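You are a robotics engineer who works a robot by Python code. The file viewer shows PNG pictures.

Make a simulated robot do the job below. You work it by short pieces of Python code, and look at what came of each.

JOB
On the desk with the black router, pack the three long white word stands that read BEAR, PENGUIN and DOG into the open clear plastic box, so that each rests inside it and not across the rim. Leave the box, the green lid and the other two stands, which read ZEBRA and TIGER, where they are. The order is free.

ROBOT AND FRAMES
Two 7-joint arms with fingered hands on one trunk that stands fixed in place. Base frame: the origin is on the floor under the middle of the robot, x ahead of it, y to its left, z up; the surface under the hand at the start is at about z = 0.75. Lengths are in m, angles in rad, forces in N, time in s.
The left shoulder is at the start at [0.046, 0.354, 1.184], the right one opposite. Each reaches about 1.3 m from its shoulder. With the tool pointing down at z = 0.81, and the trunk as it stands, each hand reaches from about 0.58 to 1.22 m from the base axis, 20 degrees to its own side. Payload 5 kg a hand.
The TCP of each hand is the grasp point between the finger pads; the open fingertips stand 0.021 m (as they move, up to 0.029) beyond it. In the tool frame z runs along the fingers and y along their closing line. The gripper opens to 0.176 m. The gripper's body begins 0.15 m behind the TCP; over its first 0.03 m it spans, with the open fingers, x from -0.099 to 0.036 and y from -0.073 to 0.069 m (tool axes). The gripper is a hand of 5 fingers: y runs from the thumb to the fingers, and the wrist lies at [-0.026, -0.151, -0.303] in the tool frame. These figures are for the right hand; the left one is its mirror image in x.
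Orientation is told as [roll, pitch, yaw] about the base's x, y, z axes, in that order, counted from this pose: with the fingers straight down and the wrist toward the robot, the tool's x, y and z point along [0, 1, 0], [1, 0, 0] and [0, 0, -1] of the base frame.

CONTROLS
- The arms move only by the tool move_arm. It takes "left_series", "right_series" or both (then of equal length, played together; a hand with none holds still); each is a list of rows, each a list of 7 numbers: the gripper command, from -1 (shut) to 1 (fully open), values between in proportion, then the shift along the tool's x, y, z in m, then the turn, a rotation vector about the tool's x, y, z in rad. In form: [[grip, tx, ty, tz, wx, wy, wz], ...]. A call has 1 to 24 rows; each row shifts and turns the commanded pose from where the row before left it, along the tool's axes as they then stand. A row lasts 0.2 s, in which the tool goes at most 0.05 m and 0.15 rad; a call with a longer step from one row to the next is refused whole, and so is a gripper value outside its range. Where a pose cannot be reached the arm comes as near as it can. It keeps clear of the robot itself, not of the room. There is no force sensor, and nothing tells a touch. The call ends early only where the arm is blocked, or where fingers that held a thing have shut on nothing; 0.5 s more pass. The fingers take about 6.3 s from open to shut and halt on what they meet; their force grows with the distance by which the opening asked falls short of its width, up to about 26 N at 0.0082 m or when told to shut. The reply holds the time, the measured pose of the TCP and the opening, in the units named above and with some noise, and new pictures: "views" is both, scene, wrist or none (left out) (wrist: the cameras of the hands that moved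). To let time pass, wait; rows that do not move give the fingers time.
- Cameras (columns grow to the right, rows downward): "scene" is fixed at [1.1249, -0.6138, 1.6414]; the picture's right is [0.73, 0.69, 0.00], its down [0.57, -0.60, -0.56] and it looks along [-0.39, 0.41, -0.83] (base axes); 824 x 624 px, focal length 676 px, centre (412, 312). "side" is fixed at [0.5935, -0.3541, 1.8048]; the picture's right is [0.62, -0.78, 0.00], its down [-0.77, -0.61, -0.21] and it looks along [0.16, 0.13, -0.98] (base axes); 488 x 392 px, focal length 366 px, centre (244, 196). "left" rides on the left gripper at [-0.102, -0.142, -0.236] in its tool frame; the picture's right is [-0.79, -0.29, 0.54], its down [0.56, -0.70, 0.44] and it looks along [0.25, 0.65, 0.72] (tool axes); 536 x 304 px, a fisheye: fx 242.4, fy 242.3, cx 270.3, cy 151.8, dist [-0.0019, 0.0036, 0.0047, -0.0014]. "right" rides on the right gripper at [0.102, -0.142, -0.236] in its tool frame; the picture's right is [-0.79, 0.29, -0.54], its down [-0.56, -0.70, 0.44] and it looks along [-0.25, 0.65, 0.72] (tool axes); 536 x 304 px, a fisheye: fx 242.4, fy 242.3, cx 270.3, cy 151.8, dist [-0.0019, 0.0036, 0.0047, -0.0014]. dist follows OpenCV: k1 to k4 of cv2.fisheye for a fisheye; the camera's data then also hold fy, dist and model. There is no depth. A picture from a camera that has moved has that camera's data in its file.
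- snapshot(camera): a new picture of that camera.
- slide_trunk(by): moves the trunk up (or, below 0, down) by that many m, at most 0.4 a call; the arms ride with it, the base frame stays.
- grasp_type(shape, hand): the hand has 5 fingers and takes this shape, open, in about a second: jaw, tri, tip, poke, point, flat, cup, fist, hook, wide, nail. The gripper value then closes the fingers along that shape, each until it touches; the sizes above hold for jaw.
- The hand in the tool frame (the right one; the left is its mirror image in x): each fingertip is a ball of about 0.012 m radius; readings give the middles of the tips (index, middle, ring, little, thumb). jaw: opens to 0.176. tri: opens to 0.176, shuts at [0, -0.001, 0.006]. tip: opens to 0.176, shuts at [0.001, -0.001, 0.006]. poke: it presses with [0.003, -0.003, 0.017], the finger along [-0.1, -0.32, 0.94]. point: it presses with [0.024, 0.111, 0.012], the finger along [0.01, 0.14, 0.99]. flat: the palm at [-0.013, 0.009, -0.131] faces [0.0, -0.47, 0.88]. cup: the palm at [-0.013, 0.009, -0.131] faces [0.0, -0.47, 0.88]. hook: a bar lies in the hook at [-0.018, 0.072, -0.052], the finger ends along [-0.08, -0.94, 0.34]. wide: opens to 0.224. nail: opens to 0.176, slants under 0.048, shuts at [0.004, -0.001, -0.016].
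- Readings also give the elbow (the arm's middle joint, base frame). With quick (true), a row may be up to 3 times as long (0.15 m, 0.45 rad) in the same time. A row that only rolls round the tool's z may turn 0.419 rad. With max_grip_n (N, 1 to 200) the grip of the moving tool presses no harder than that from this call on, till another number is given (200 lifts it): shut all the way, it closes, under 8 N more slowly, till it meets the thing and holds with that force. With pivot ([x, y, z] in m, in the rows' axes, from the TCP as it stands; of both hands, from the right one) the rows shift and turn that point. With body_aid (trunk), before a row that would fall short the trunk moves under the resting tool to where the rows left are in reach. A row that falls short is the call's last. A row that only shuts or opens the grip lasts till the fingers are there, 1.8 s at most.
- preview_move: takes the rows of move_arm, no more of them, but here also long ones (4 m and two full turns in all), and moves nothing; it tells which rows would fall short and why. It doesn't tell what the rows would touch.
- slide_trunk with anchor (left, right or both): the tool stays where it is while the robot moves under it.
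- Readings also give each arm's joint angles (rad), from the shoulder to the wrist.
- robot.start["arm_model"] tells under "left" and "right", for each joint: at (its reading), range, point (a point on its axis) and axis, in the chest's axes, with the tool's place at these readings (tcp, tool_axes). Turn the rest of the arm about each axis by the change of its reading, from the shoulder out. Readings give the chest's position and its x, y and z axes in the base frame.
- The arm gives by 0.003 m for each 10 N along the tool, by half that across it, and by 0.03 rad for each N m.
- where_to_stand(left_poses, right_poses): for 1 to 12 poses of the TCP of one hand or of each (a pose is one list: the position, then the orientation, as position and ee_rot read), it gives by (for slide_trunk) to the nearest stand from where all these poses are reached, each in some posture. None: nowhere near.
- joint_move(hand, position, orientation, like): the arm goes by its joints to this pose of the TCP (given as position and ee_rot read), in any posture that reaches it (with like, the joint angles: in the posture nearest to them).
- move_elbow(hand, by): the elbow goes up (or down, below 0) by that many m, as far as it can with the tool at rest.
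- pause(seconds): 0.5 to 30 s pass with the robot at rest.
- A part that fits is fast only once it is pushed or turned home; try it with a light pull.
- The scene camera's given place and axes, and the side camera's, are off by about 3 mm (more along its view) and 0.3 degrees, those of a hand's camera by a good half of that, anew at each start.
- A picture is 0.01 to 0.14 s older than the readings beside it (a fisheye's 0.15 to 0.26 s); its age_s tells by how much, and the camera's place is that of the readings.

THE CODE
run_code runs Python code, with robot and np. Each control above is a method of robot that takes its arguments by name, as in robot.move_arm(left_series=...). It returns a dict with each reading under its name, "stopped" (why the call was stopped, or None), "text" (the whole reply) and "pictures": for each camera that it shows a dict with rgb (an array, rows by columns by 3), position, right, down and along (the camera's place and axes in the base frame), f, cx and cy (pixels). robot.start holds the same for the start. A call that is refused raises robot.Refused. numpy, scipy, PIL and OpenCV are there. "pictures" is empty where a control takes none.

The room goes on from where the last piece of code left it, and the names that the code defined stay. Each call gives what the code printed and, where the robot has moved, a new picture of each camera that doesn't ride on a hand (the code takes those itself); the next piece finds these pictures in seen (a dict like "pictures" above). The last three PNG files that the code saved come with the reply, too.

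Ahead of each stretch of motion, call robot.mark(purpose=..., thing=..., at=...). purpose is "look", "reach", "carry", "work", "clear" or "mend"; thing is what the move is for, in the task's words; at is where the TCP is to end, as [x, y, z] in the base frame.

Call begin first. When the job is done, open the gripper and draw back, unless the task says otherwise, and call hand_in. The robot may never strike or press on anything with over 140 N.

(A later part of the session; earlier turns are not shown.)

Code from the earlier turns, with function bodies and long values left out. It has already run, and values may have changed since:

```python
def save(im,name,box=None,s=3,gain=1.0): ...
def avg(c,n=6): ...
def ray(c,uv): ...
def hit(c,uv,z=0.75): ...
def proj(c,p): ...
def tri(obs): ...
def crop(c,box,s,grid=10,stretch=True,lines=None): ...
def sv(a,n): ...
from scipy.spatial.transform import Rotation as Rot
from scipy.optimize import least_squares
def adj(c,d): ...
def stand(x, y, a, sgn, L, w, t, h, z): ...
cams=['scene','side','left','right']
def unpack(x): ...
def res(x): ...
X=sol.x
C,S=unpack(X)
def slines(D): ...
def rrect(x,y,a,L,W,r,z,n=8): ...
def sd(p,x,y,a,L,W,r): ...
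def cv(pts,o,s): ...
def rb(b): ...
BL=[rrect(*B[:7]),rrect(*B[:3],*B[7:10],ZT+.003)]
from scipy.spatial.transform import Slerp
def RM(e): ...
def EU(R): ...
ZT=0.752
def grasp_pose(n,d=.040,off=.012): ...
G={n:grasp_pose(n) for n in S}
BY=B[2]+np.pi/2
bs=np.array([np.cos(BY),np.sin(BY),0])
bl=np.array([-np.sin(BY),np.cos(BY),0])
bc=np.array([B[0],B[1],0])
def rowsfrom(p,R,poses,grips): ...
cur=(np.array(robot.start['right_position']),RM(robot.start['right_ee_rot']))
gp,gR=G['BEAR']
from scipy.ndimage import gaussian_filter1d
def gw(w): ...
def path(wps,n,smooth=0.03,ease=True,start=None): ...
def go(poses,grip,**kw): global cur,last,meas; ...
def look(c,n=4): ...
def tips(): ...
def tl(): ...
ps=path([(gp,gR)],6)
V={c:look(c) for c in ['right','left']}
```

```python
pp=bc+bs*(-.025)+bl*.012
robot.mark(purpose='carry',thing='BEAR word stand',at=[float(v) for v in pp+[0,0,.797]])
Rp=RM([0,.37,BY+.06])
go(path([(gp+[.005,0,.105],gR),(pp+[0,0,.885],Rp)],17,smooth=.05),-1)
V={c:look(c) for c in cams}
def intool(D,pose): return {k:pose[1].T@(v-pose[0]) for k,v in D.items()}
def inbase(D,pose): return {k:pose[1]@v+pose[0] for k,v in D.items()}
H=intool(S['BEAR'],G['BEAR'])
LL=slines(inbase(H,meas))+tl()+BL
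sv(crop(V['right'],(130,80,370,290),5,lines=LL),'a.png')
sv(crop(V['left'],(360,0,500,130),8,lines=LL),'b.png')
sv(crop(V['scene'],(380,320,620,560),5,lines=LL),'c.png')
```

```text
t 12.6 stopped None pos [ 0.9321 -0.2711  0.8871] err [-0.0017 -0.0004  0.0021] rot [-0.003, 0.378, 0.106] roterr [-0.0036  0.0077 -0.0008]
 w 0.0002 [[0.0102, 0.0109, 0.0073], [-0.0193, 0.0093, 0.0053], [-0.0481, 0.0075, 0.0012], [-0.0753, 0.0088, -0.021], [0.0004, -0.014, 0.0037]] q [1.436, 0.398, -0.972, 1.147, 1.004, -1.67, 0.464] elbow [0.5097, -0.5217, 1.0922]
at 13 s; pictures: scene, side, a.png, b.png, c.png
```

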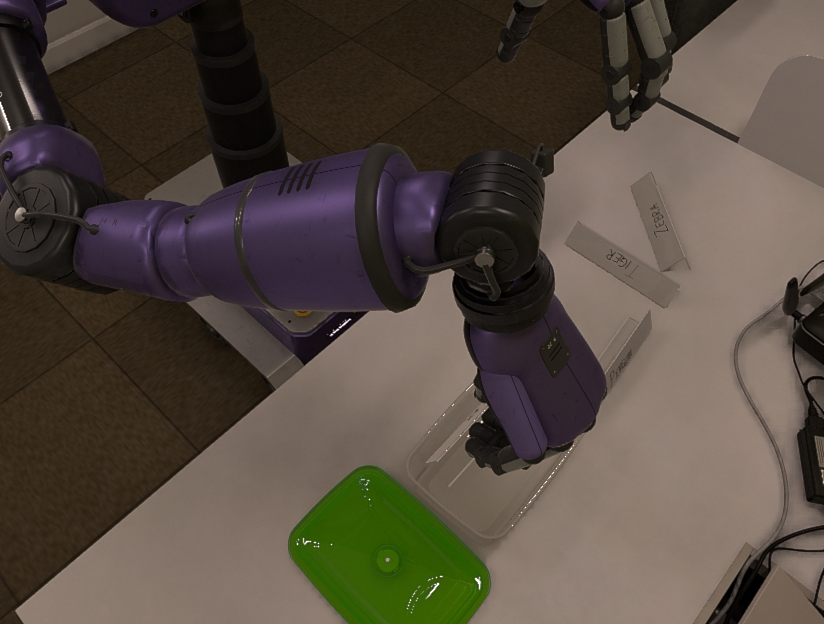

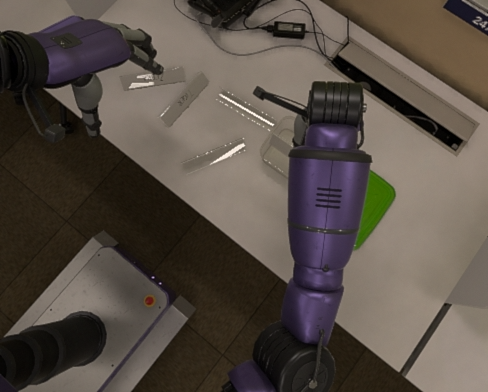

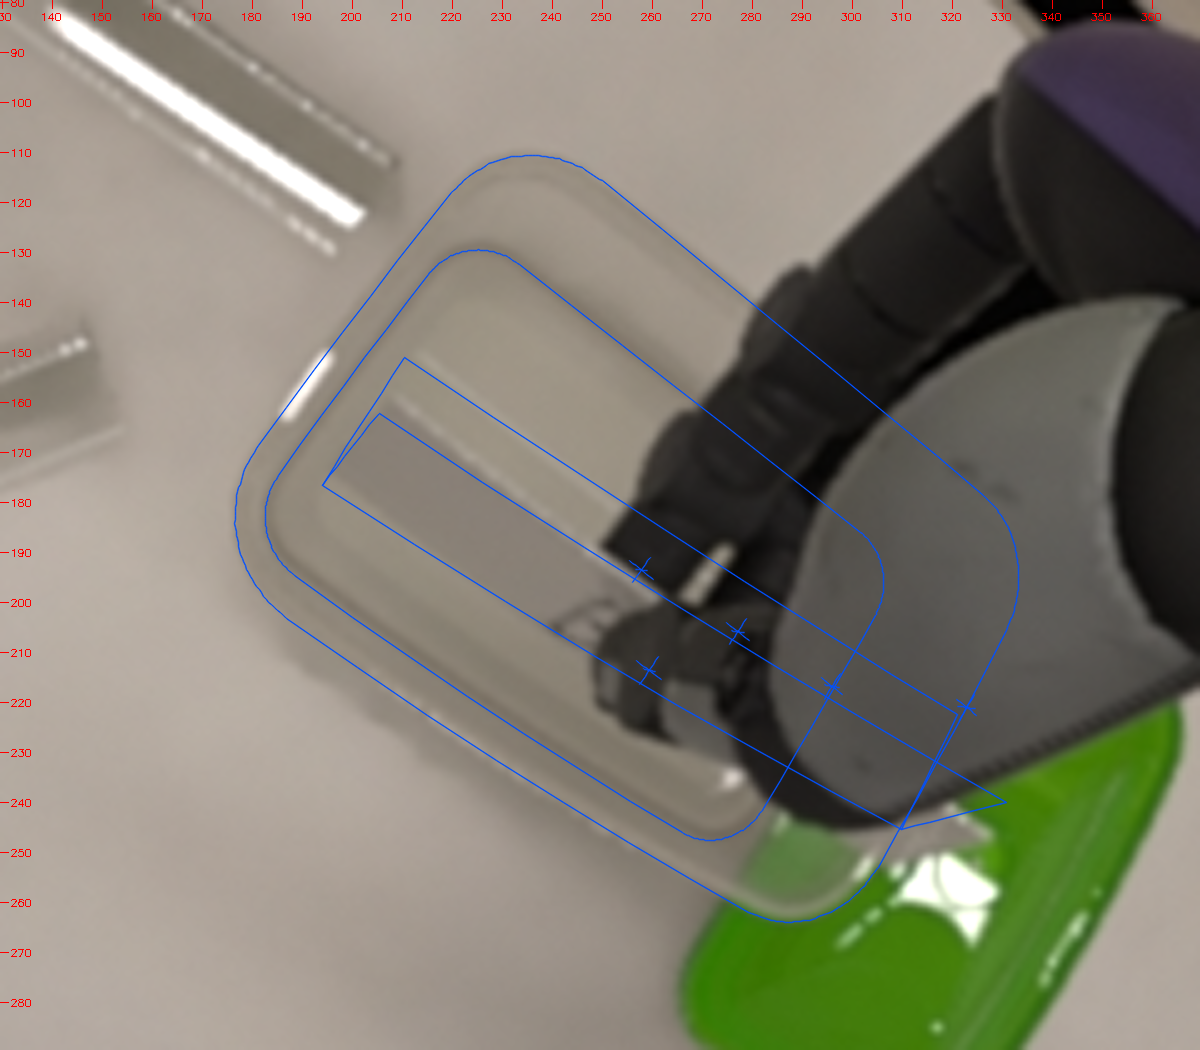

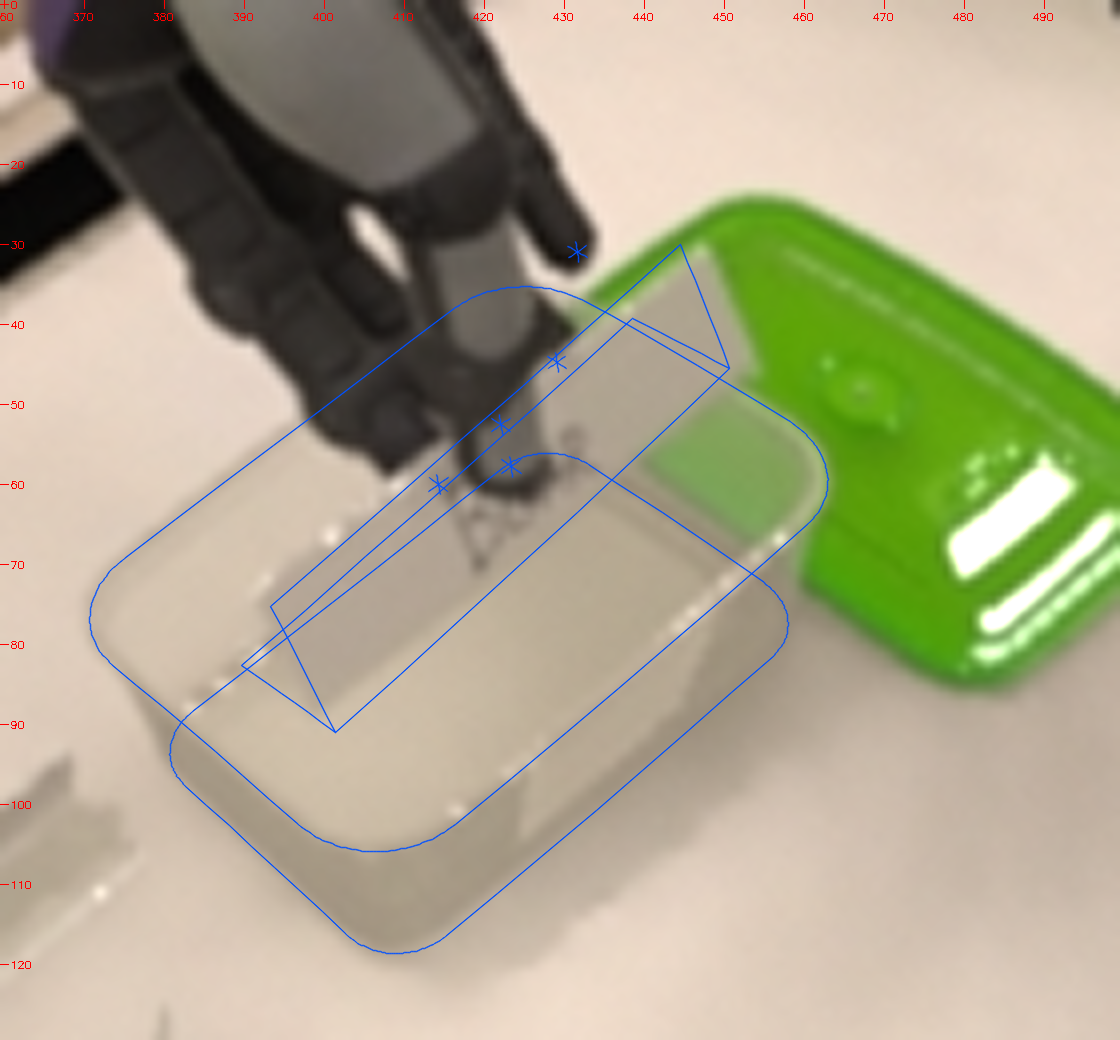

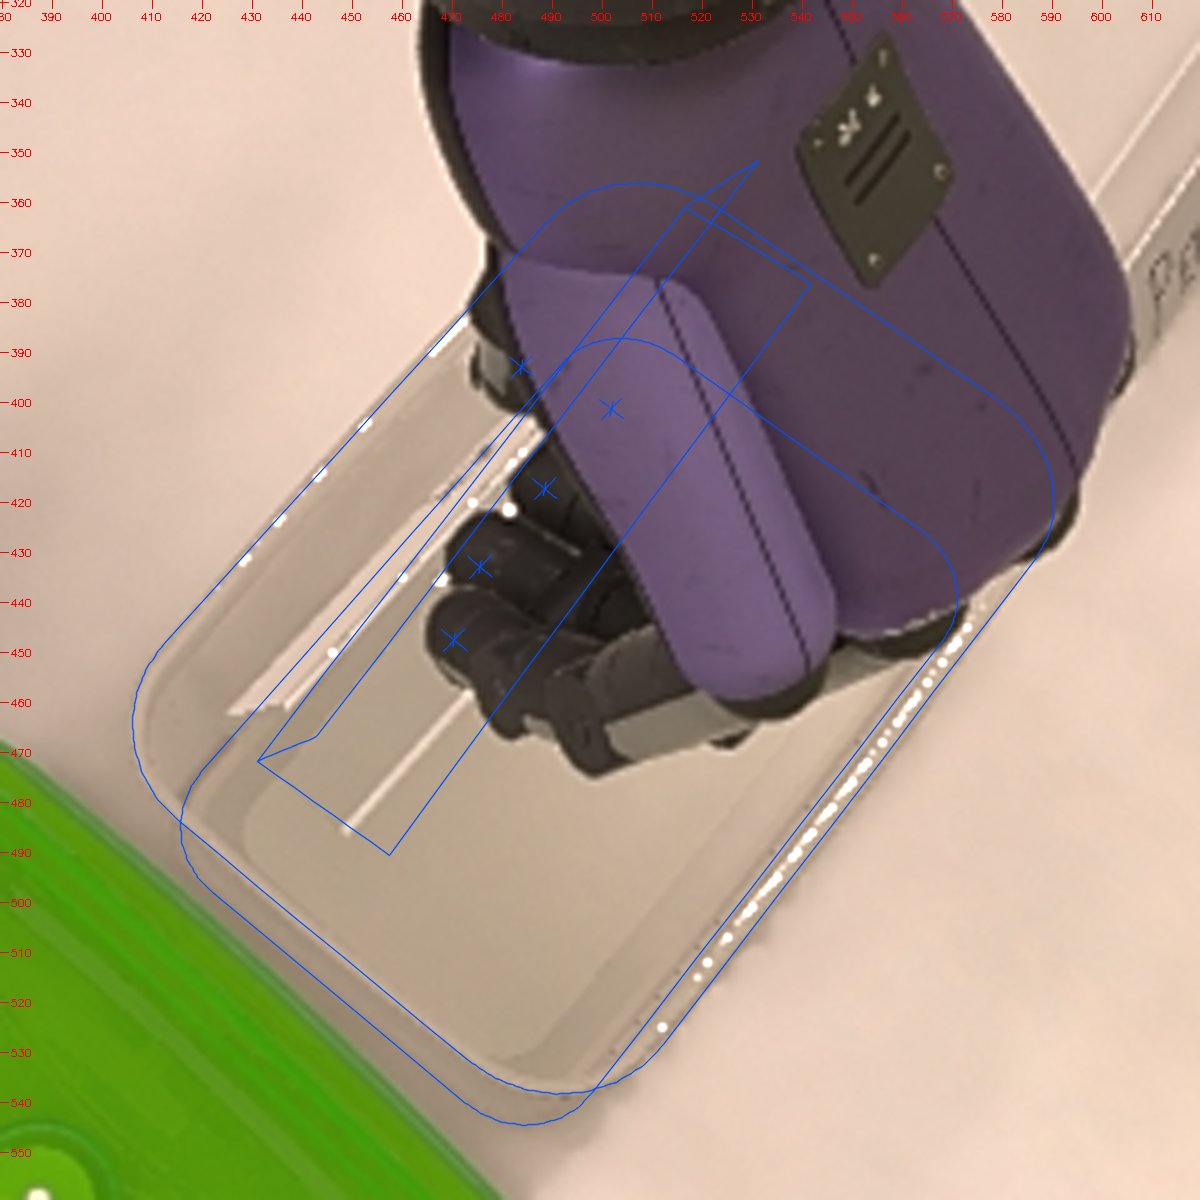

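```python
V['left']=adj(V['left'],X[12:18])
def fitstand(D,obs,prior=.01):
    c=np.mean(list(D.values()),0)
    def tr(x): 
        R=Rot.from_rotvec(x[3:]).as_matrix();return {k:c+x[:3]+R@(v-c) for k,v in D.items()}
    def f(x):
        E=tr(x);return np.r_[np.concatenate([(proj(V[cn],E[k])[0]-uv)/.7 for cn in obs for k,uv in obs[cn].items()]),x[:3]/prior,x[3:]/(prior*15)]
    s=least_squares(f,np.zeros(6),loss='soft_l1',x_scale=.01);print(s.x,np.round(s.fun*.7,1));return tr(s.x)
def inbox(p): return np.array([(p-bc)@bs,(p-bc)@bl,p[2]-ZT])
E=fitstand(inbase(H,meas),{'scene':dict(A1=(424,462.5),T1=(436.3,461),F1=(448,486.3)),'left':dict(T0=(392,73),A0=(401,88),T1=(447.5,30),A1=(455,46)),'right':dict(T0=(207.3,158.3),F0=(212.5,149.5),A0=(196.3,174.5),T1=(328.7,246.3))})
for k in E: print(k,inbox(E[k]))
print('tcp',inbox(meas[0]))
def onplane(c,uv,x=0):
    d=meas[1].T@ray(c,uv);o=meas[1].T@(c['position']-meas[0]);return o+d*(x-o[0])/d[0]
for uv in [(250,222),(258,227),(275,232),(282,241),(292,245),(310,242),(350,222)]: print('thumb R',uv,onplane(V['right'],uv,-.008))
for uv in [(257,180),(262,165),(268,161),(278,150),(284,135),(290,132),(325,101)]: print('index R',uv,onplane(V['right'],uv,.02))
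for uv in [(423,57),(421,44),(419,30),(419,19)]: print('thumb L',uv,onplane(V['left'],uv,0))
LL=slines(E)
sv(crop(V['right'],(130,80,370,290),5,lines=LL),'a.png')
sv(crop(V['left'],(360,0,500,130),8,lines=LL),'b.png')
```

```text
[-0.0038 -0.0008  0.0016 -0.0126  0.0564 -0.0757] [-0.4  1.6 -0.  -0.   0.2 -1.  -0.2 -0.1 -0.7  1.2  0.2 -0.1 -0.7 -0.   0.7  0.1  0.3  0.7 -1.6 -0.3  0.1  0.1 -0.3 -0.1  0.1 -0.1  0.3 -0.4]
A0 [-0.0434  0.0971  0.1004]
F0 [-0.0042  0.0964  0.0984]
T0 [-0.0248  0.0972  0.1403]
A1 [-0.0465 -0.0981  0.1026]
F1 [-0.0074 -0.0988  0.1006]
T1 [-0.028  -0.098   0.1426]
tcp [-0.0267  0.0117  0.1351]
thumb R (250, 222) [-0.008  -0.0115  0.0428]
thumb R (258, 227) [-0.008  -0.0261  0.0125]
thumb R (275, 232) [-0.008  -0.0424 -0.0321]
thumb R (282, 241) [-0.008  -0.0561 -0.0506]
thumb R (292, 245) [-0.008  -0.0634 -0.0688]
thumb R (310, 242) [-0.008  -0.065  -0.0926]
thumb R (350, 222) [-0.008  -0.0579 -0.1323]
index R (257, 180) [0.02   0.0226 0.0006]
index R (262, 165) [0.02   0.0501 0.0052]
index R (268, 161) [ 0.02    0.0484 -0.0104]
index R (278, 150) [ 0.02    0.0564 -0.0289]
index R (284, 135) [ 0.02    0.0837 -0.0298]
index R (290, 132) [ 0.02    0.078  -0.0451]
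index R (325, 101) [ 0.02    0.0825 -0.1082]
thumb L (423, 57) [ 0.     -0.0117  0.0046]
thumb L (421, 44) [ 0.     -0.026  -0.0309]
thumb L (419, 30) [ 0.     -0.0416 -0.0661]
thumb L (419, 19) [ 0.     -0.0584 -0.0916]
at 13 s; pictures: a.png, b.png
```

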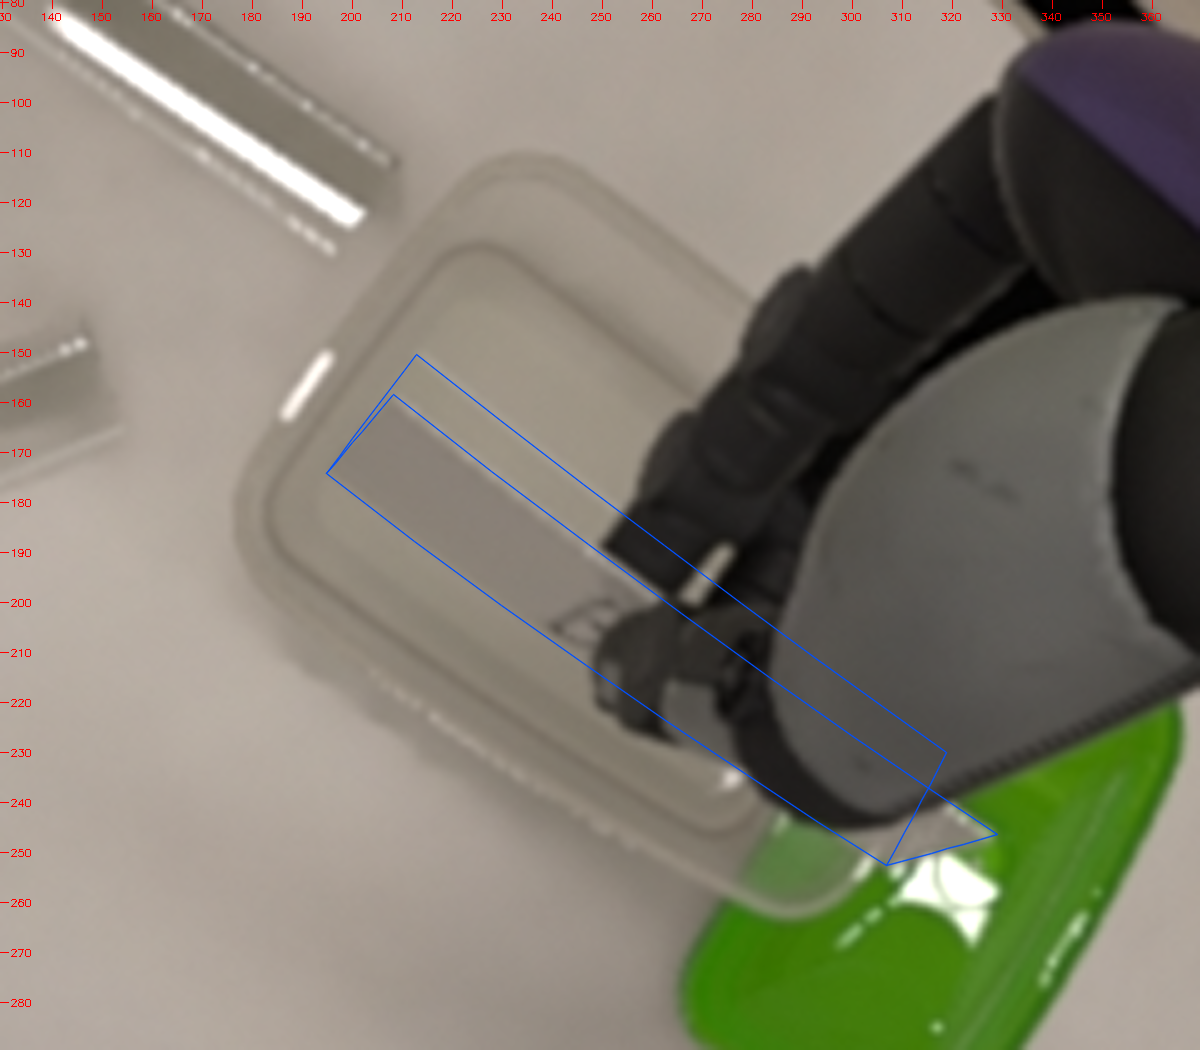

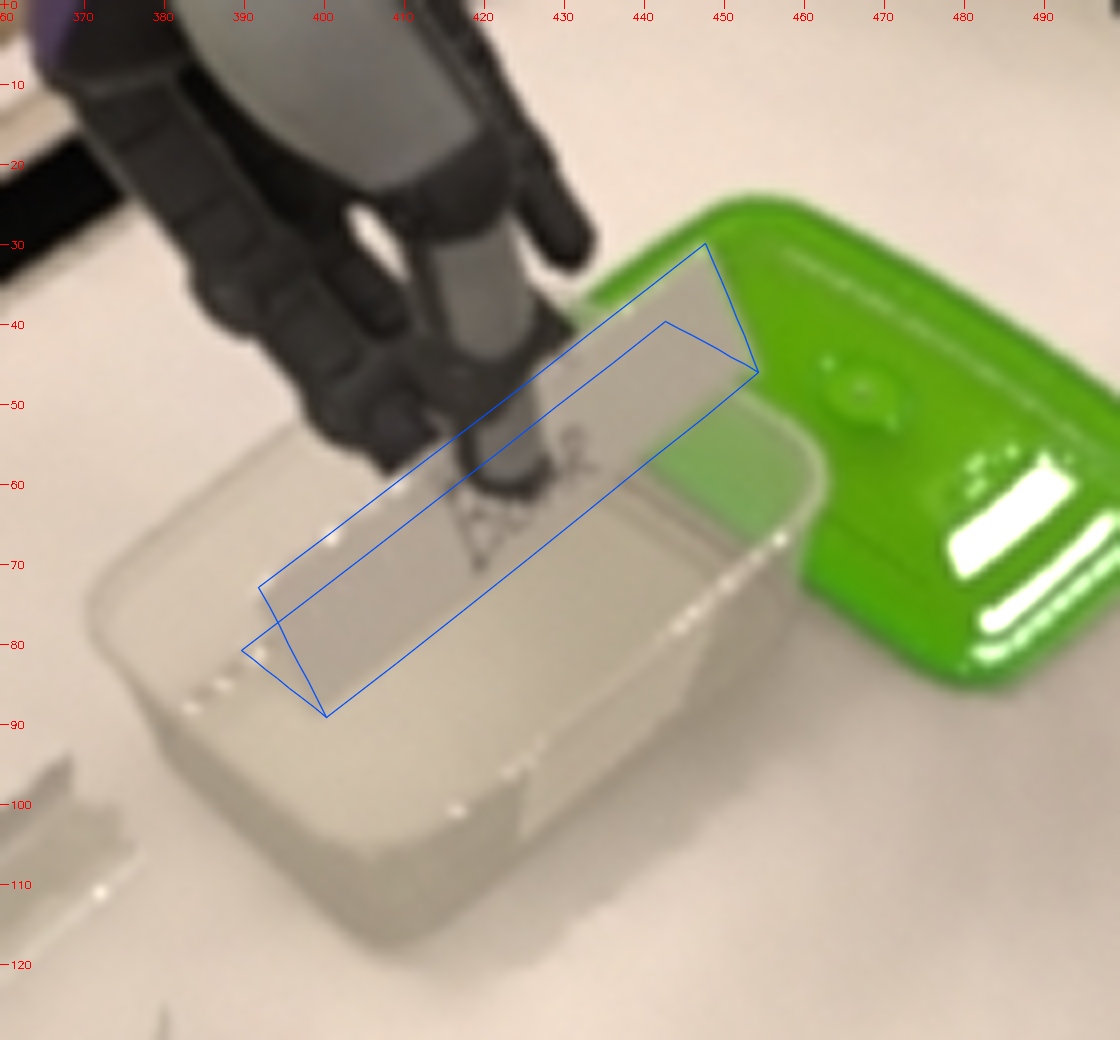

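```python
HB=intool(E,meas)
pl=(bc+bs*(-.031)+bl*.0125+[0,0,ZT+.043],RM([0,.365,BY+.073]))
for k,v in inbase(HB,pl).items(): print(k,inbox(v))
robot.mark(purpose='carry',thing='BEAR word stand',at=[float(v) for v in pl[0]])
go(path([pl],10),-1)
V={c:look(c) for c in cams};V['left']=adj(V['left'],X[12:18])
LL=slines(inbase(HB,meas))+tl()+BL
sv(crop(V['right'],(130,80,370,290),5,lines=LL),'a.png')
sv(crop(V['left'],(360,0,500,130),8,lines=LL),'b.png')
sv(crop(V['scene'],(380,320,620,560),5,lines=LL),'c.png')
```

```text
A0 [-0.0485  0.0978  0.0084]
F0 [-0.0093  0.0977  0.0069]
T0 [-0.0304  0.098   0.0486]
A1 [-0.0489 -0.0974  0.0099]
F1 [-0.0098 -0.0976  0.0084]
T1 [-0.0309 -0.0972  0.0501]
t 15.1 stopped None pos [ 0.927  -0.2708  0.796 ] err [-0.0007 -0.0003  0.001 ] rot [0.005, 0.366, 0.117] roterr [ 0.0045  0.0015 -0.0057]
 w 0.0001 [[0.0102, 0.0109, 0.0073], [-0.0193, 0.01, 0.0062], [-0.0481, 0.0075, 0.0012], [-0.0753, 0.0088, -0.021], [0.0008, -0.0146, 0.005]] q [1.332, 0.424, -0.995, 1.185, 0.97, -1.564, 0.476] elbow [0.4928, -0.5315, 1.0442]
at 15 s; pictures: scene, side, a.png, b.png, c.png
```

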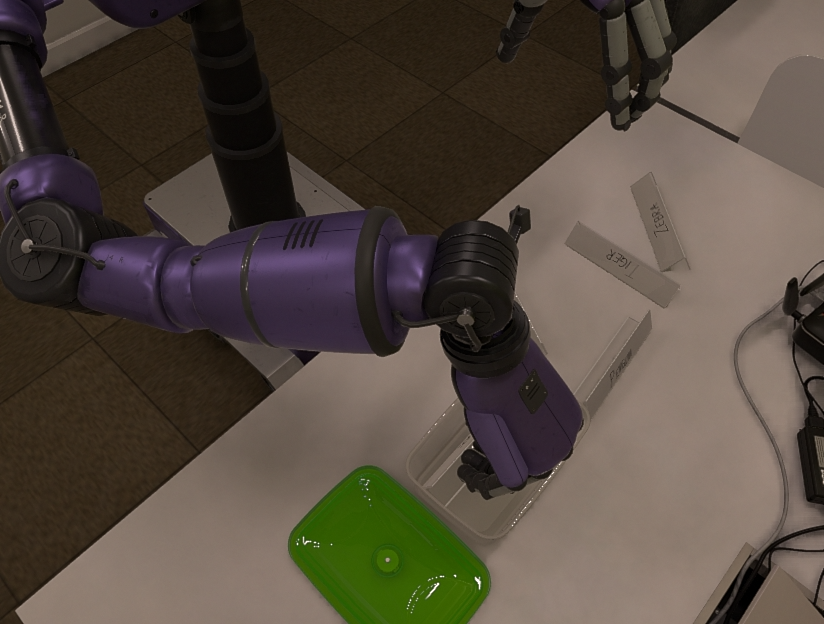

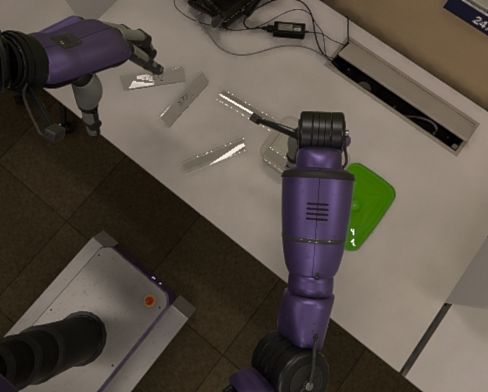

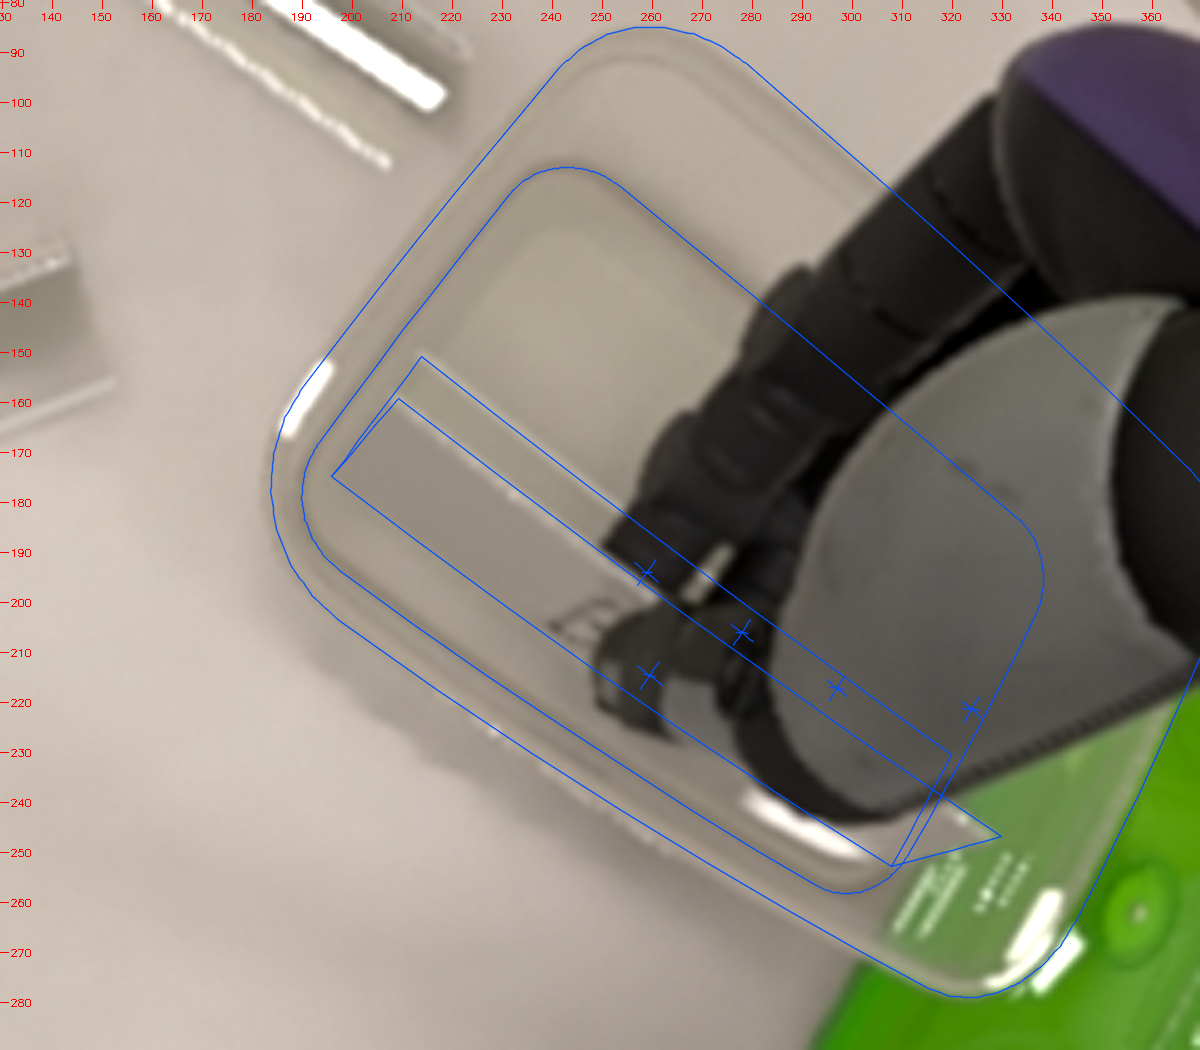

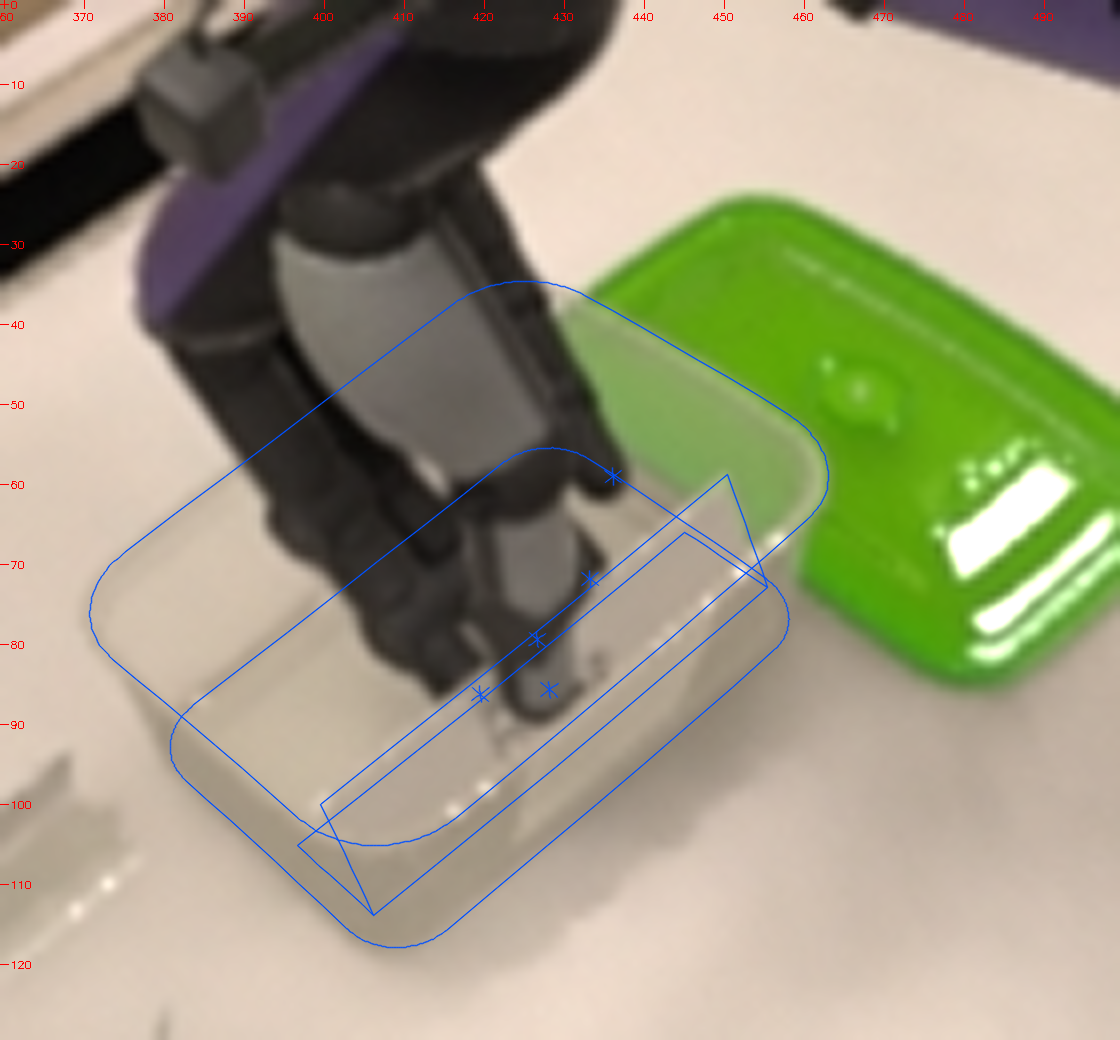

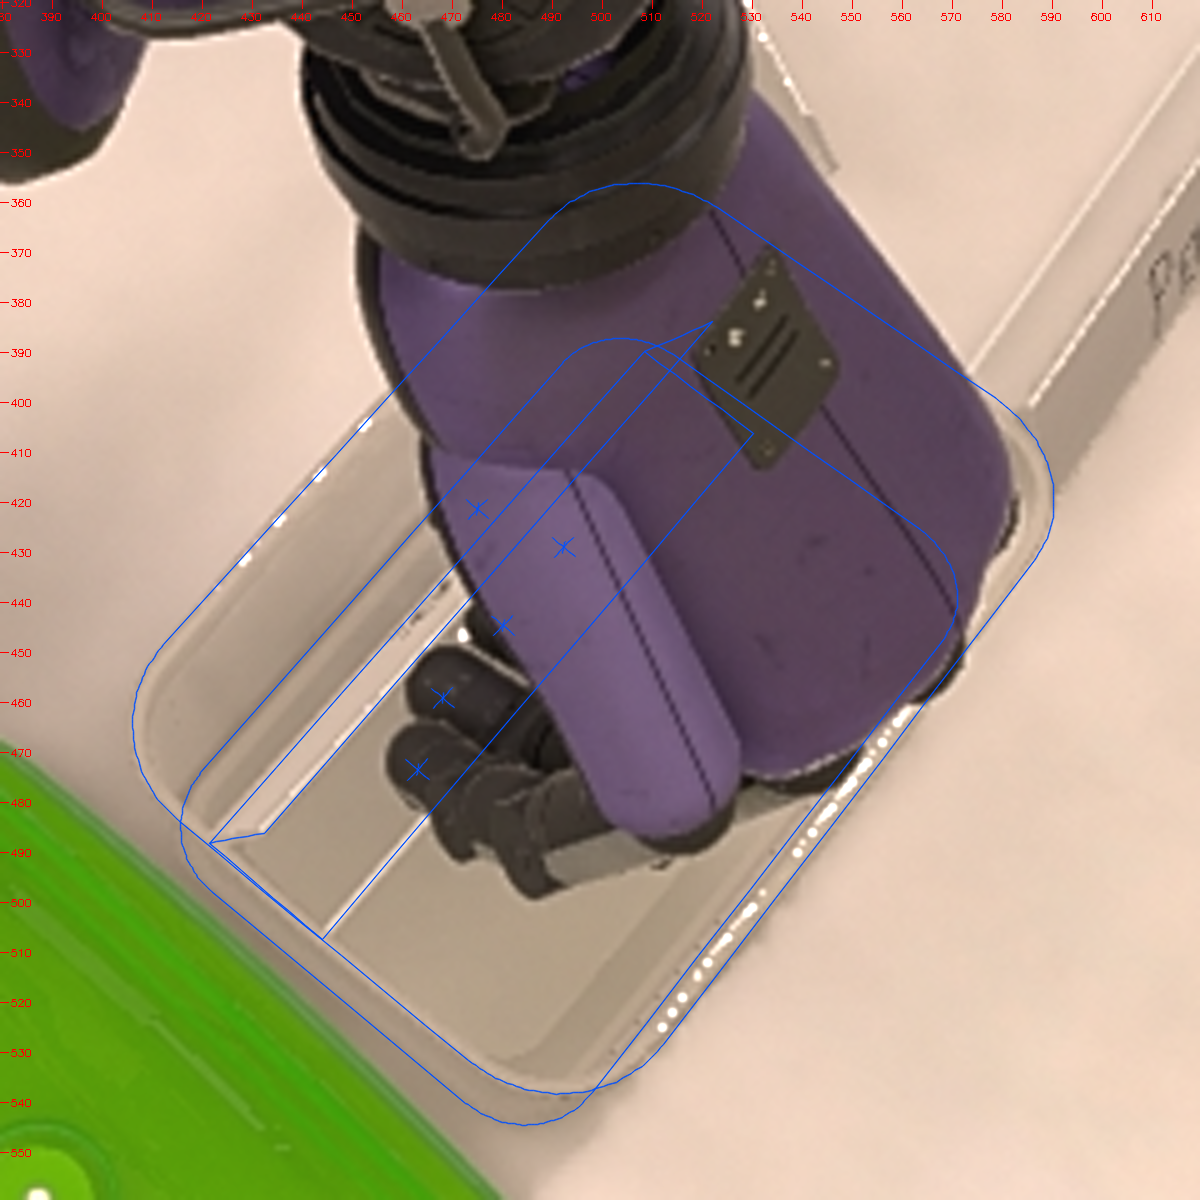

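```python
dR=Rot.from_rotvec([.045,0,.07]).as_matrix()
def gpose(n):
    p,R=grasp_pose(n);R=R@dR.T
    return p+R[:,1]*.0015,R
gp,gR=gpose('PEN');print(gp,EU(gR))
up=(cur[0]-cur[1][:,2]*.085,cur[1])
wps=[up,(np.array([.975,-.12,.885]),RM([0,-.25,.15])),(gp-gR[:,2]*.05,gR)]
ps=path(wps,22,smooth=.04)
print(np.array([np.r_[p,EU(R)] for p,R in ps]))
pv=robot.preview_move(right_series=rowsfrom(*cur,ps+[(gp,gR)],0))['text'];print(pv)
if pv.startswith('every'):
    robot.mark(purpose='clear',thing='BEAR word stand',at=[float(v) for v in up[0]])
    go([cur],gw(.014))
    robot.mark(purpose='reach',thing='PENGUIN word stand',at=[float(v) for v in gp])
    go(ps,[gw(.014)]*8+[gw(.03)]*14)
    V={c:look(c) for c in cams};V['left']=adj(V['left'],X[12:18])
    LL=slines(S['PEN'])+tl()+BL
    sv(crop(V['right'],(0,0,536,304),3,grid=0,lines=LL),'a.png')
    sv(crop(V['scene'],(380,260,700,560),4,lines=LL),'c.png')
```

```text
[ 0.9957 -0.0339  0.7909] [-0.0293 -0.4145  0.1763]
[[ 0.9305 -0.2702  0.8022  0.      0.365   0.1209]
 [ 0.9342 -0.2697  0.812   0.      0.365   0.1209]
 [ 0.9388 -0.2691  0.8242  0.      0.3649  0.1209]
 [ 0.9442 -0.2683  0.8383  0.      0.3644  0.1209]
 [ 0.95   -0.2667  0.8534  0.0001  0.3605  0.1211]
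 [ 0.9552 -0.2622  0.8663  0.0003  0.344   0.122 ]
 [ 0.9589 -0.2524  0.8736  0.0008  0.3041  0.124 ]
 [ 0.9611 -0.2382  0.8763  0.0015  0.2449  0.1268]
 [ 0.9631 -0.2222  0.8776  0.0019  0.1782  0.13  ]
 [ 0.965  -0.2058  0.8788  0.0022  0.1093  0.1332]
 [ 0.9669 -0.1891  0.88    0.0022  0.0395  0.1364]
 [ 0.9689 -0.1725  0.8812  0.0021 -0.0302  0.1396]
 [ 0.9708 -0.156   0.8824  0.0017 -0.0991  0.1428]
 [ 0.9726 -0.1399  0.8831  0.0009 -0.1653  0.146 ]
 [ 0.9741 -0.1238  0.8818 -0.0009 -0.2242  0.1495]
 [ 0.9749 -0.1074  0.8764 -0.0045 -0.2702  0.1537]
 [ 0.9752 -0.0913  0.8683 -0.0094 -0.3057  0.1583]
 [ 0.9753 -0.0763  0.8598 -0.0144 -0.3356  0.1628]
 [ 0.9754 -0.063   0.8522 -0.0191 -0.3616  0.1671]
 [ 0.9755 -0.0517  0.8457 -0.0233 -0.3837  0.1708]
 [ 0.9756 -0.0426  0.8404 -0.0267 -0.4015  0.174 ]
 [ 0.9756 -0.0359  0.8366 -0.0293 -0.4145  0.1763]]
every row is in reach
right fingertips at the last pose, as now bent (base frame): [[1.006, -0.022, 0.79], [1.009, -0.051, 0.791], [1.009, -0.08, 0.795], [1.007, -0.107, 0.817], [0.984, -0.036, 0.782]]
t 16.3 stopped None pos [ 0.9269 -0.2711  0.7957] err [-0.0008 -0.0006  0.0007] rot [0.003, 0.366, 0.126] roterr [0.0027 0.0013 0.004 ]
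 w 0.0137 [[0.0109, 0.0197, 0.0066], [-0.0194, 0.0191, 0.0053], [-0.048, 0.0208, 0.0007], [-0.0748, 0.023, -0.0208], [-0.0002, -0.0208, 0.0049]] q [1.332, 0.424, -0.995, 1.183, 0.974, -1.564, 0.468] elbow [0.4928, -0.5315, 1.0442]
t 21.2 stopped None pos [ 0.9748 -0.0354  0.8381] err [-0.0008  0.0005  0.0015] rot [-0.031, -0.416, 0.179] roterr [-0.0013 -0.0017  0.002 ]
 w 0.0292 [[0.0113, 0.027, 0.0066], [-0.0195, 0.028, 0.0074], [-0.0487, 0.0288, 0.0017], [-0.0755, 0.0311, -0.0206], [0.0002, -0.0292, 0.005]] q [1.171, 0.333, -1.124, 1.613, 0.204, -1.194, 0.984] elbow [0.4725, -0.4857, 0.9662]
at 21 s; pictures: scene, side, a.png, c.png
```

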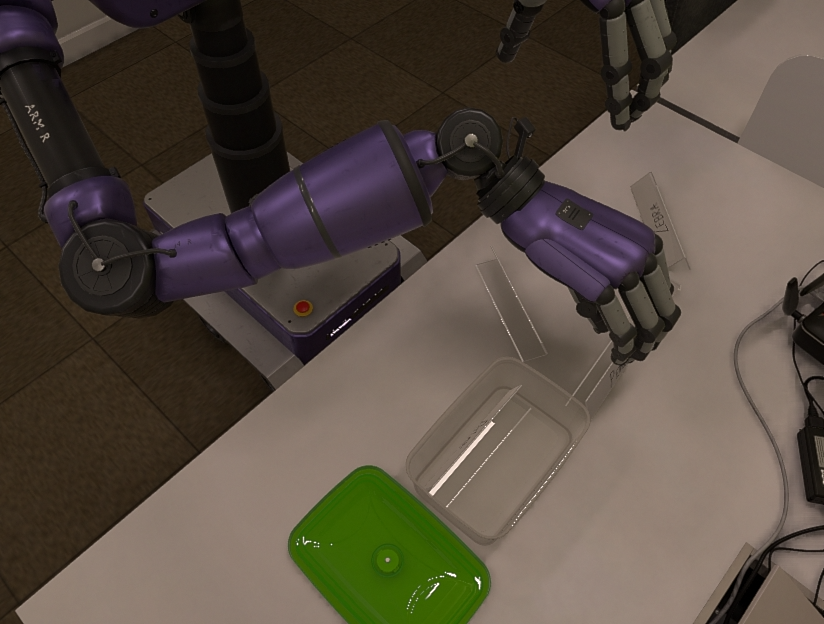

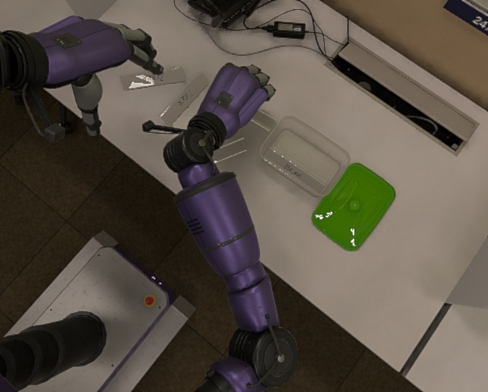

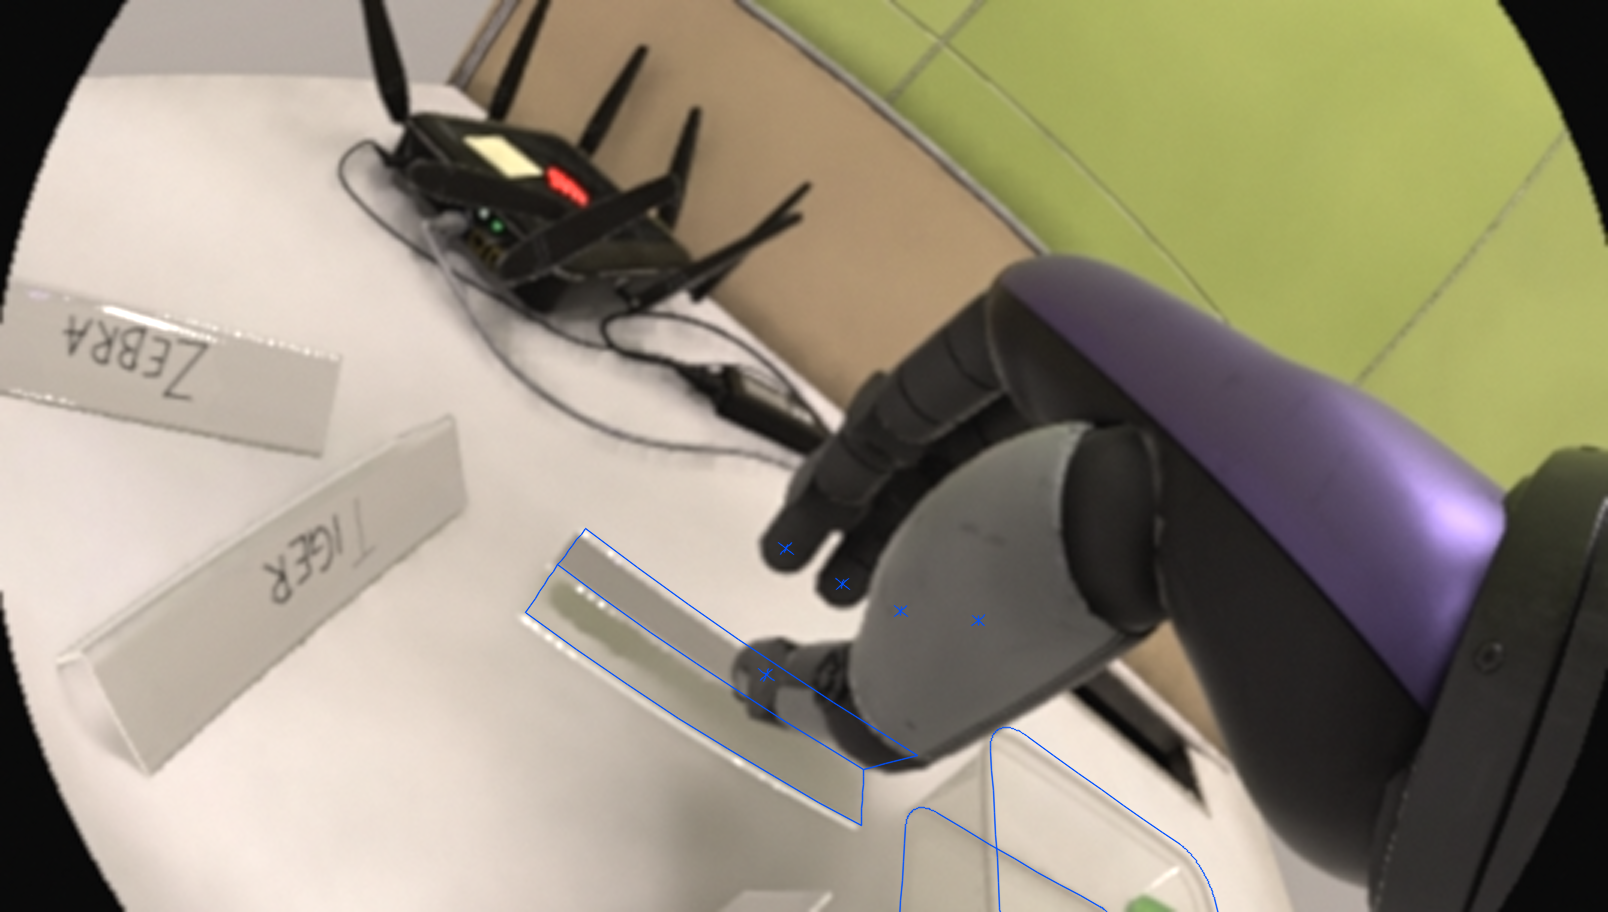

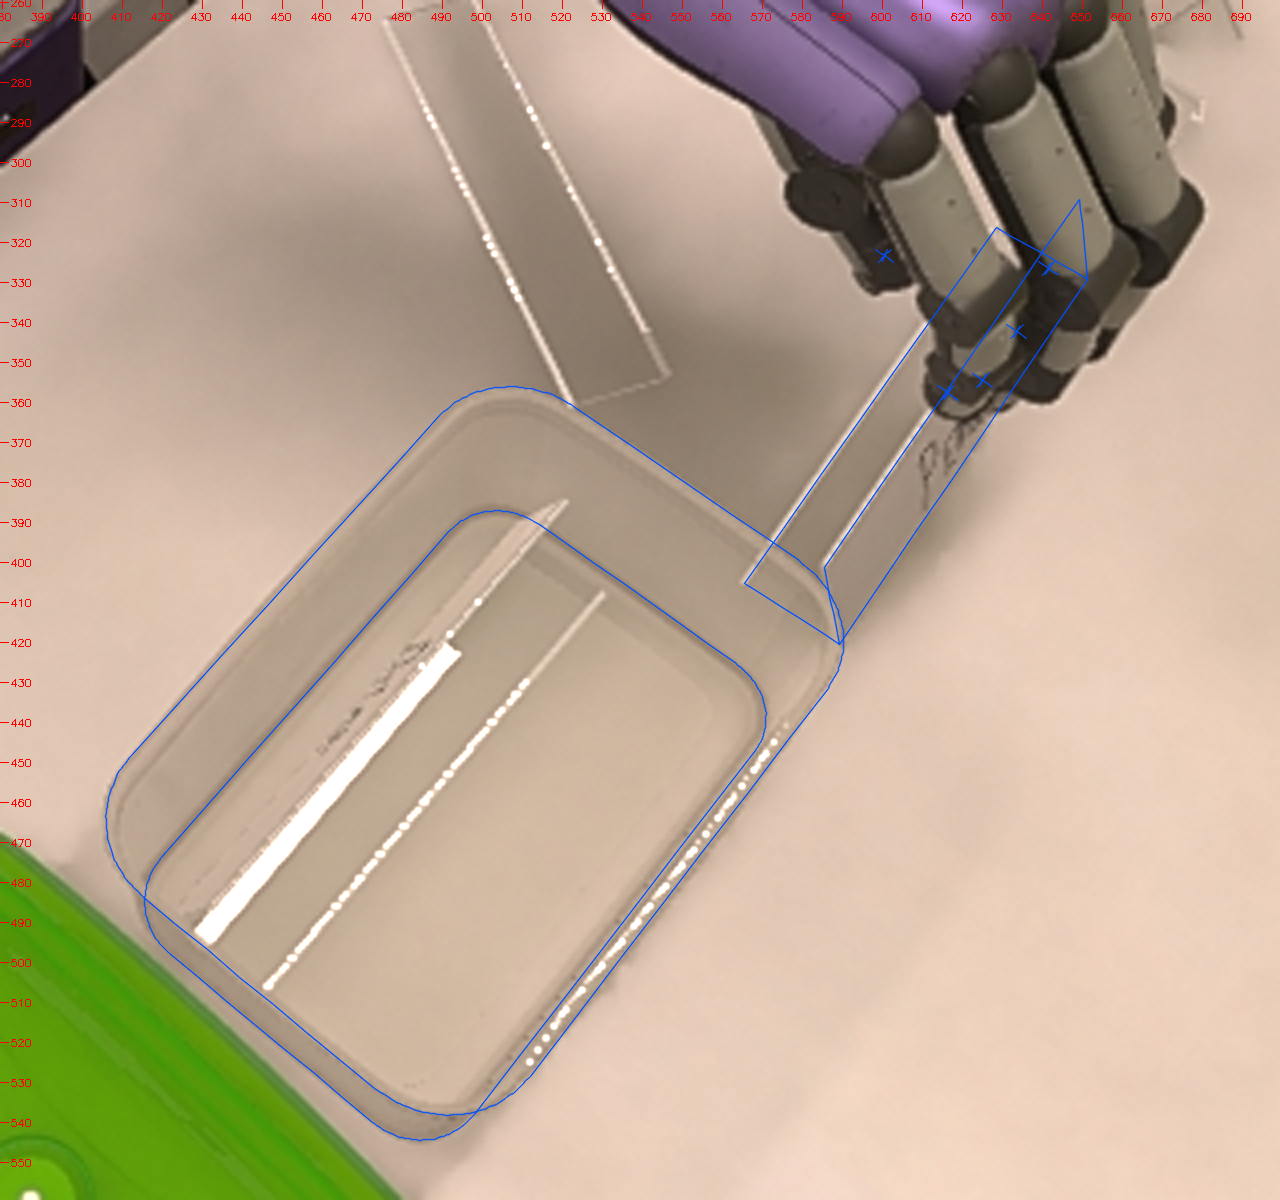

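```python
print('BEAR now',[inbox(hit(V['scene'],uv,ZT+h)) for uv,h in [((521,384.5),.046),((530.5,407.5),.005),((446.5,506),.005)]])
ps=path([(gp,gR)],6)
go(ps+[ps[-1]]*2,[gw(w) for w in np.linspace(.028,.020,6)]+[-1,-1])
V={c:look(c) for c in ['right','scene']}
sv(crop(V['right'],(150,100,350,280),6,grid=0,lines=slines(S['PEN'])+tl()),'a.png')
sv(crop(V['scene'],(540,280,700,440),6,grid=0,lines=slines(S['PEN'])+tl()),'c.png')
```

```text
BEAR now [array([-0.0319,  0.098 ,  0.046 ]), array([-0.0085,  0.0976,  0.005 ]), array([-0.0103, -0.093 ,  0.005 ])]
t 24.5 stopped None pos [ 0.9949 -0.0336  0.7906] err [-0.0008  0.0003 -0.0003] rot [-0.03, -0.415, 0.179] roterr [-0.0006 -0.0006  0.0024]
 w 0.0016 [[0.0102, 0.0128, 0.0072], [-0.0185, 0.0103, 0.0049], [-0.0477, 0.0067, -0.0002], [-0.0756, 0.0114, -0.021], [-0.0001, -0.0133, 0.0034]] q [1.138, 0.312, -1.143, 1.522, 0.164, -1.105, 0.998] elbow [0.4699, -0.478, 0.9488]
at 25 s; pictures: scene, side, a.png, c.png
```

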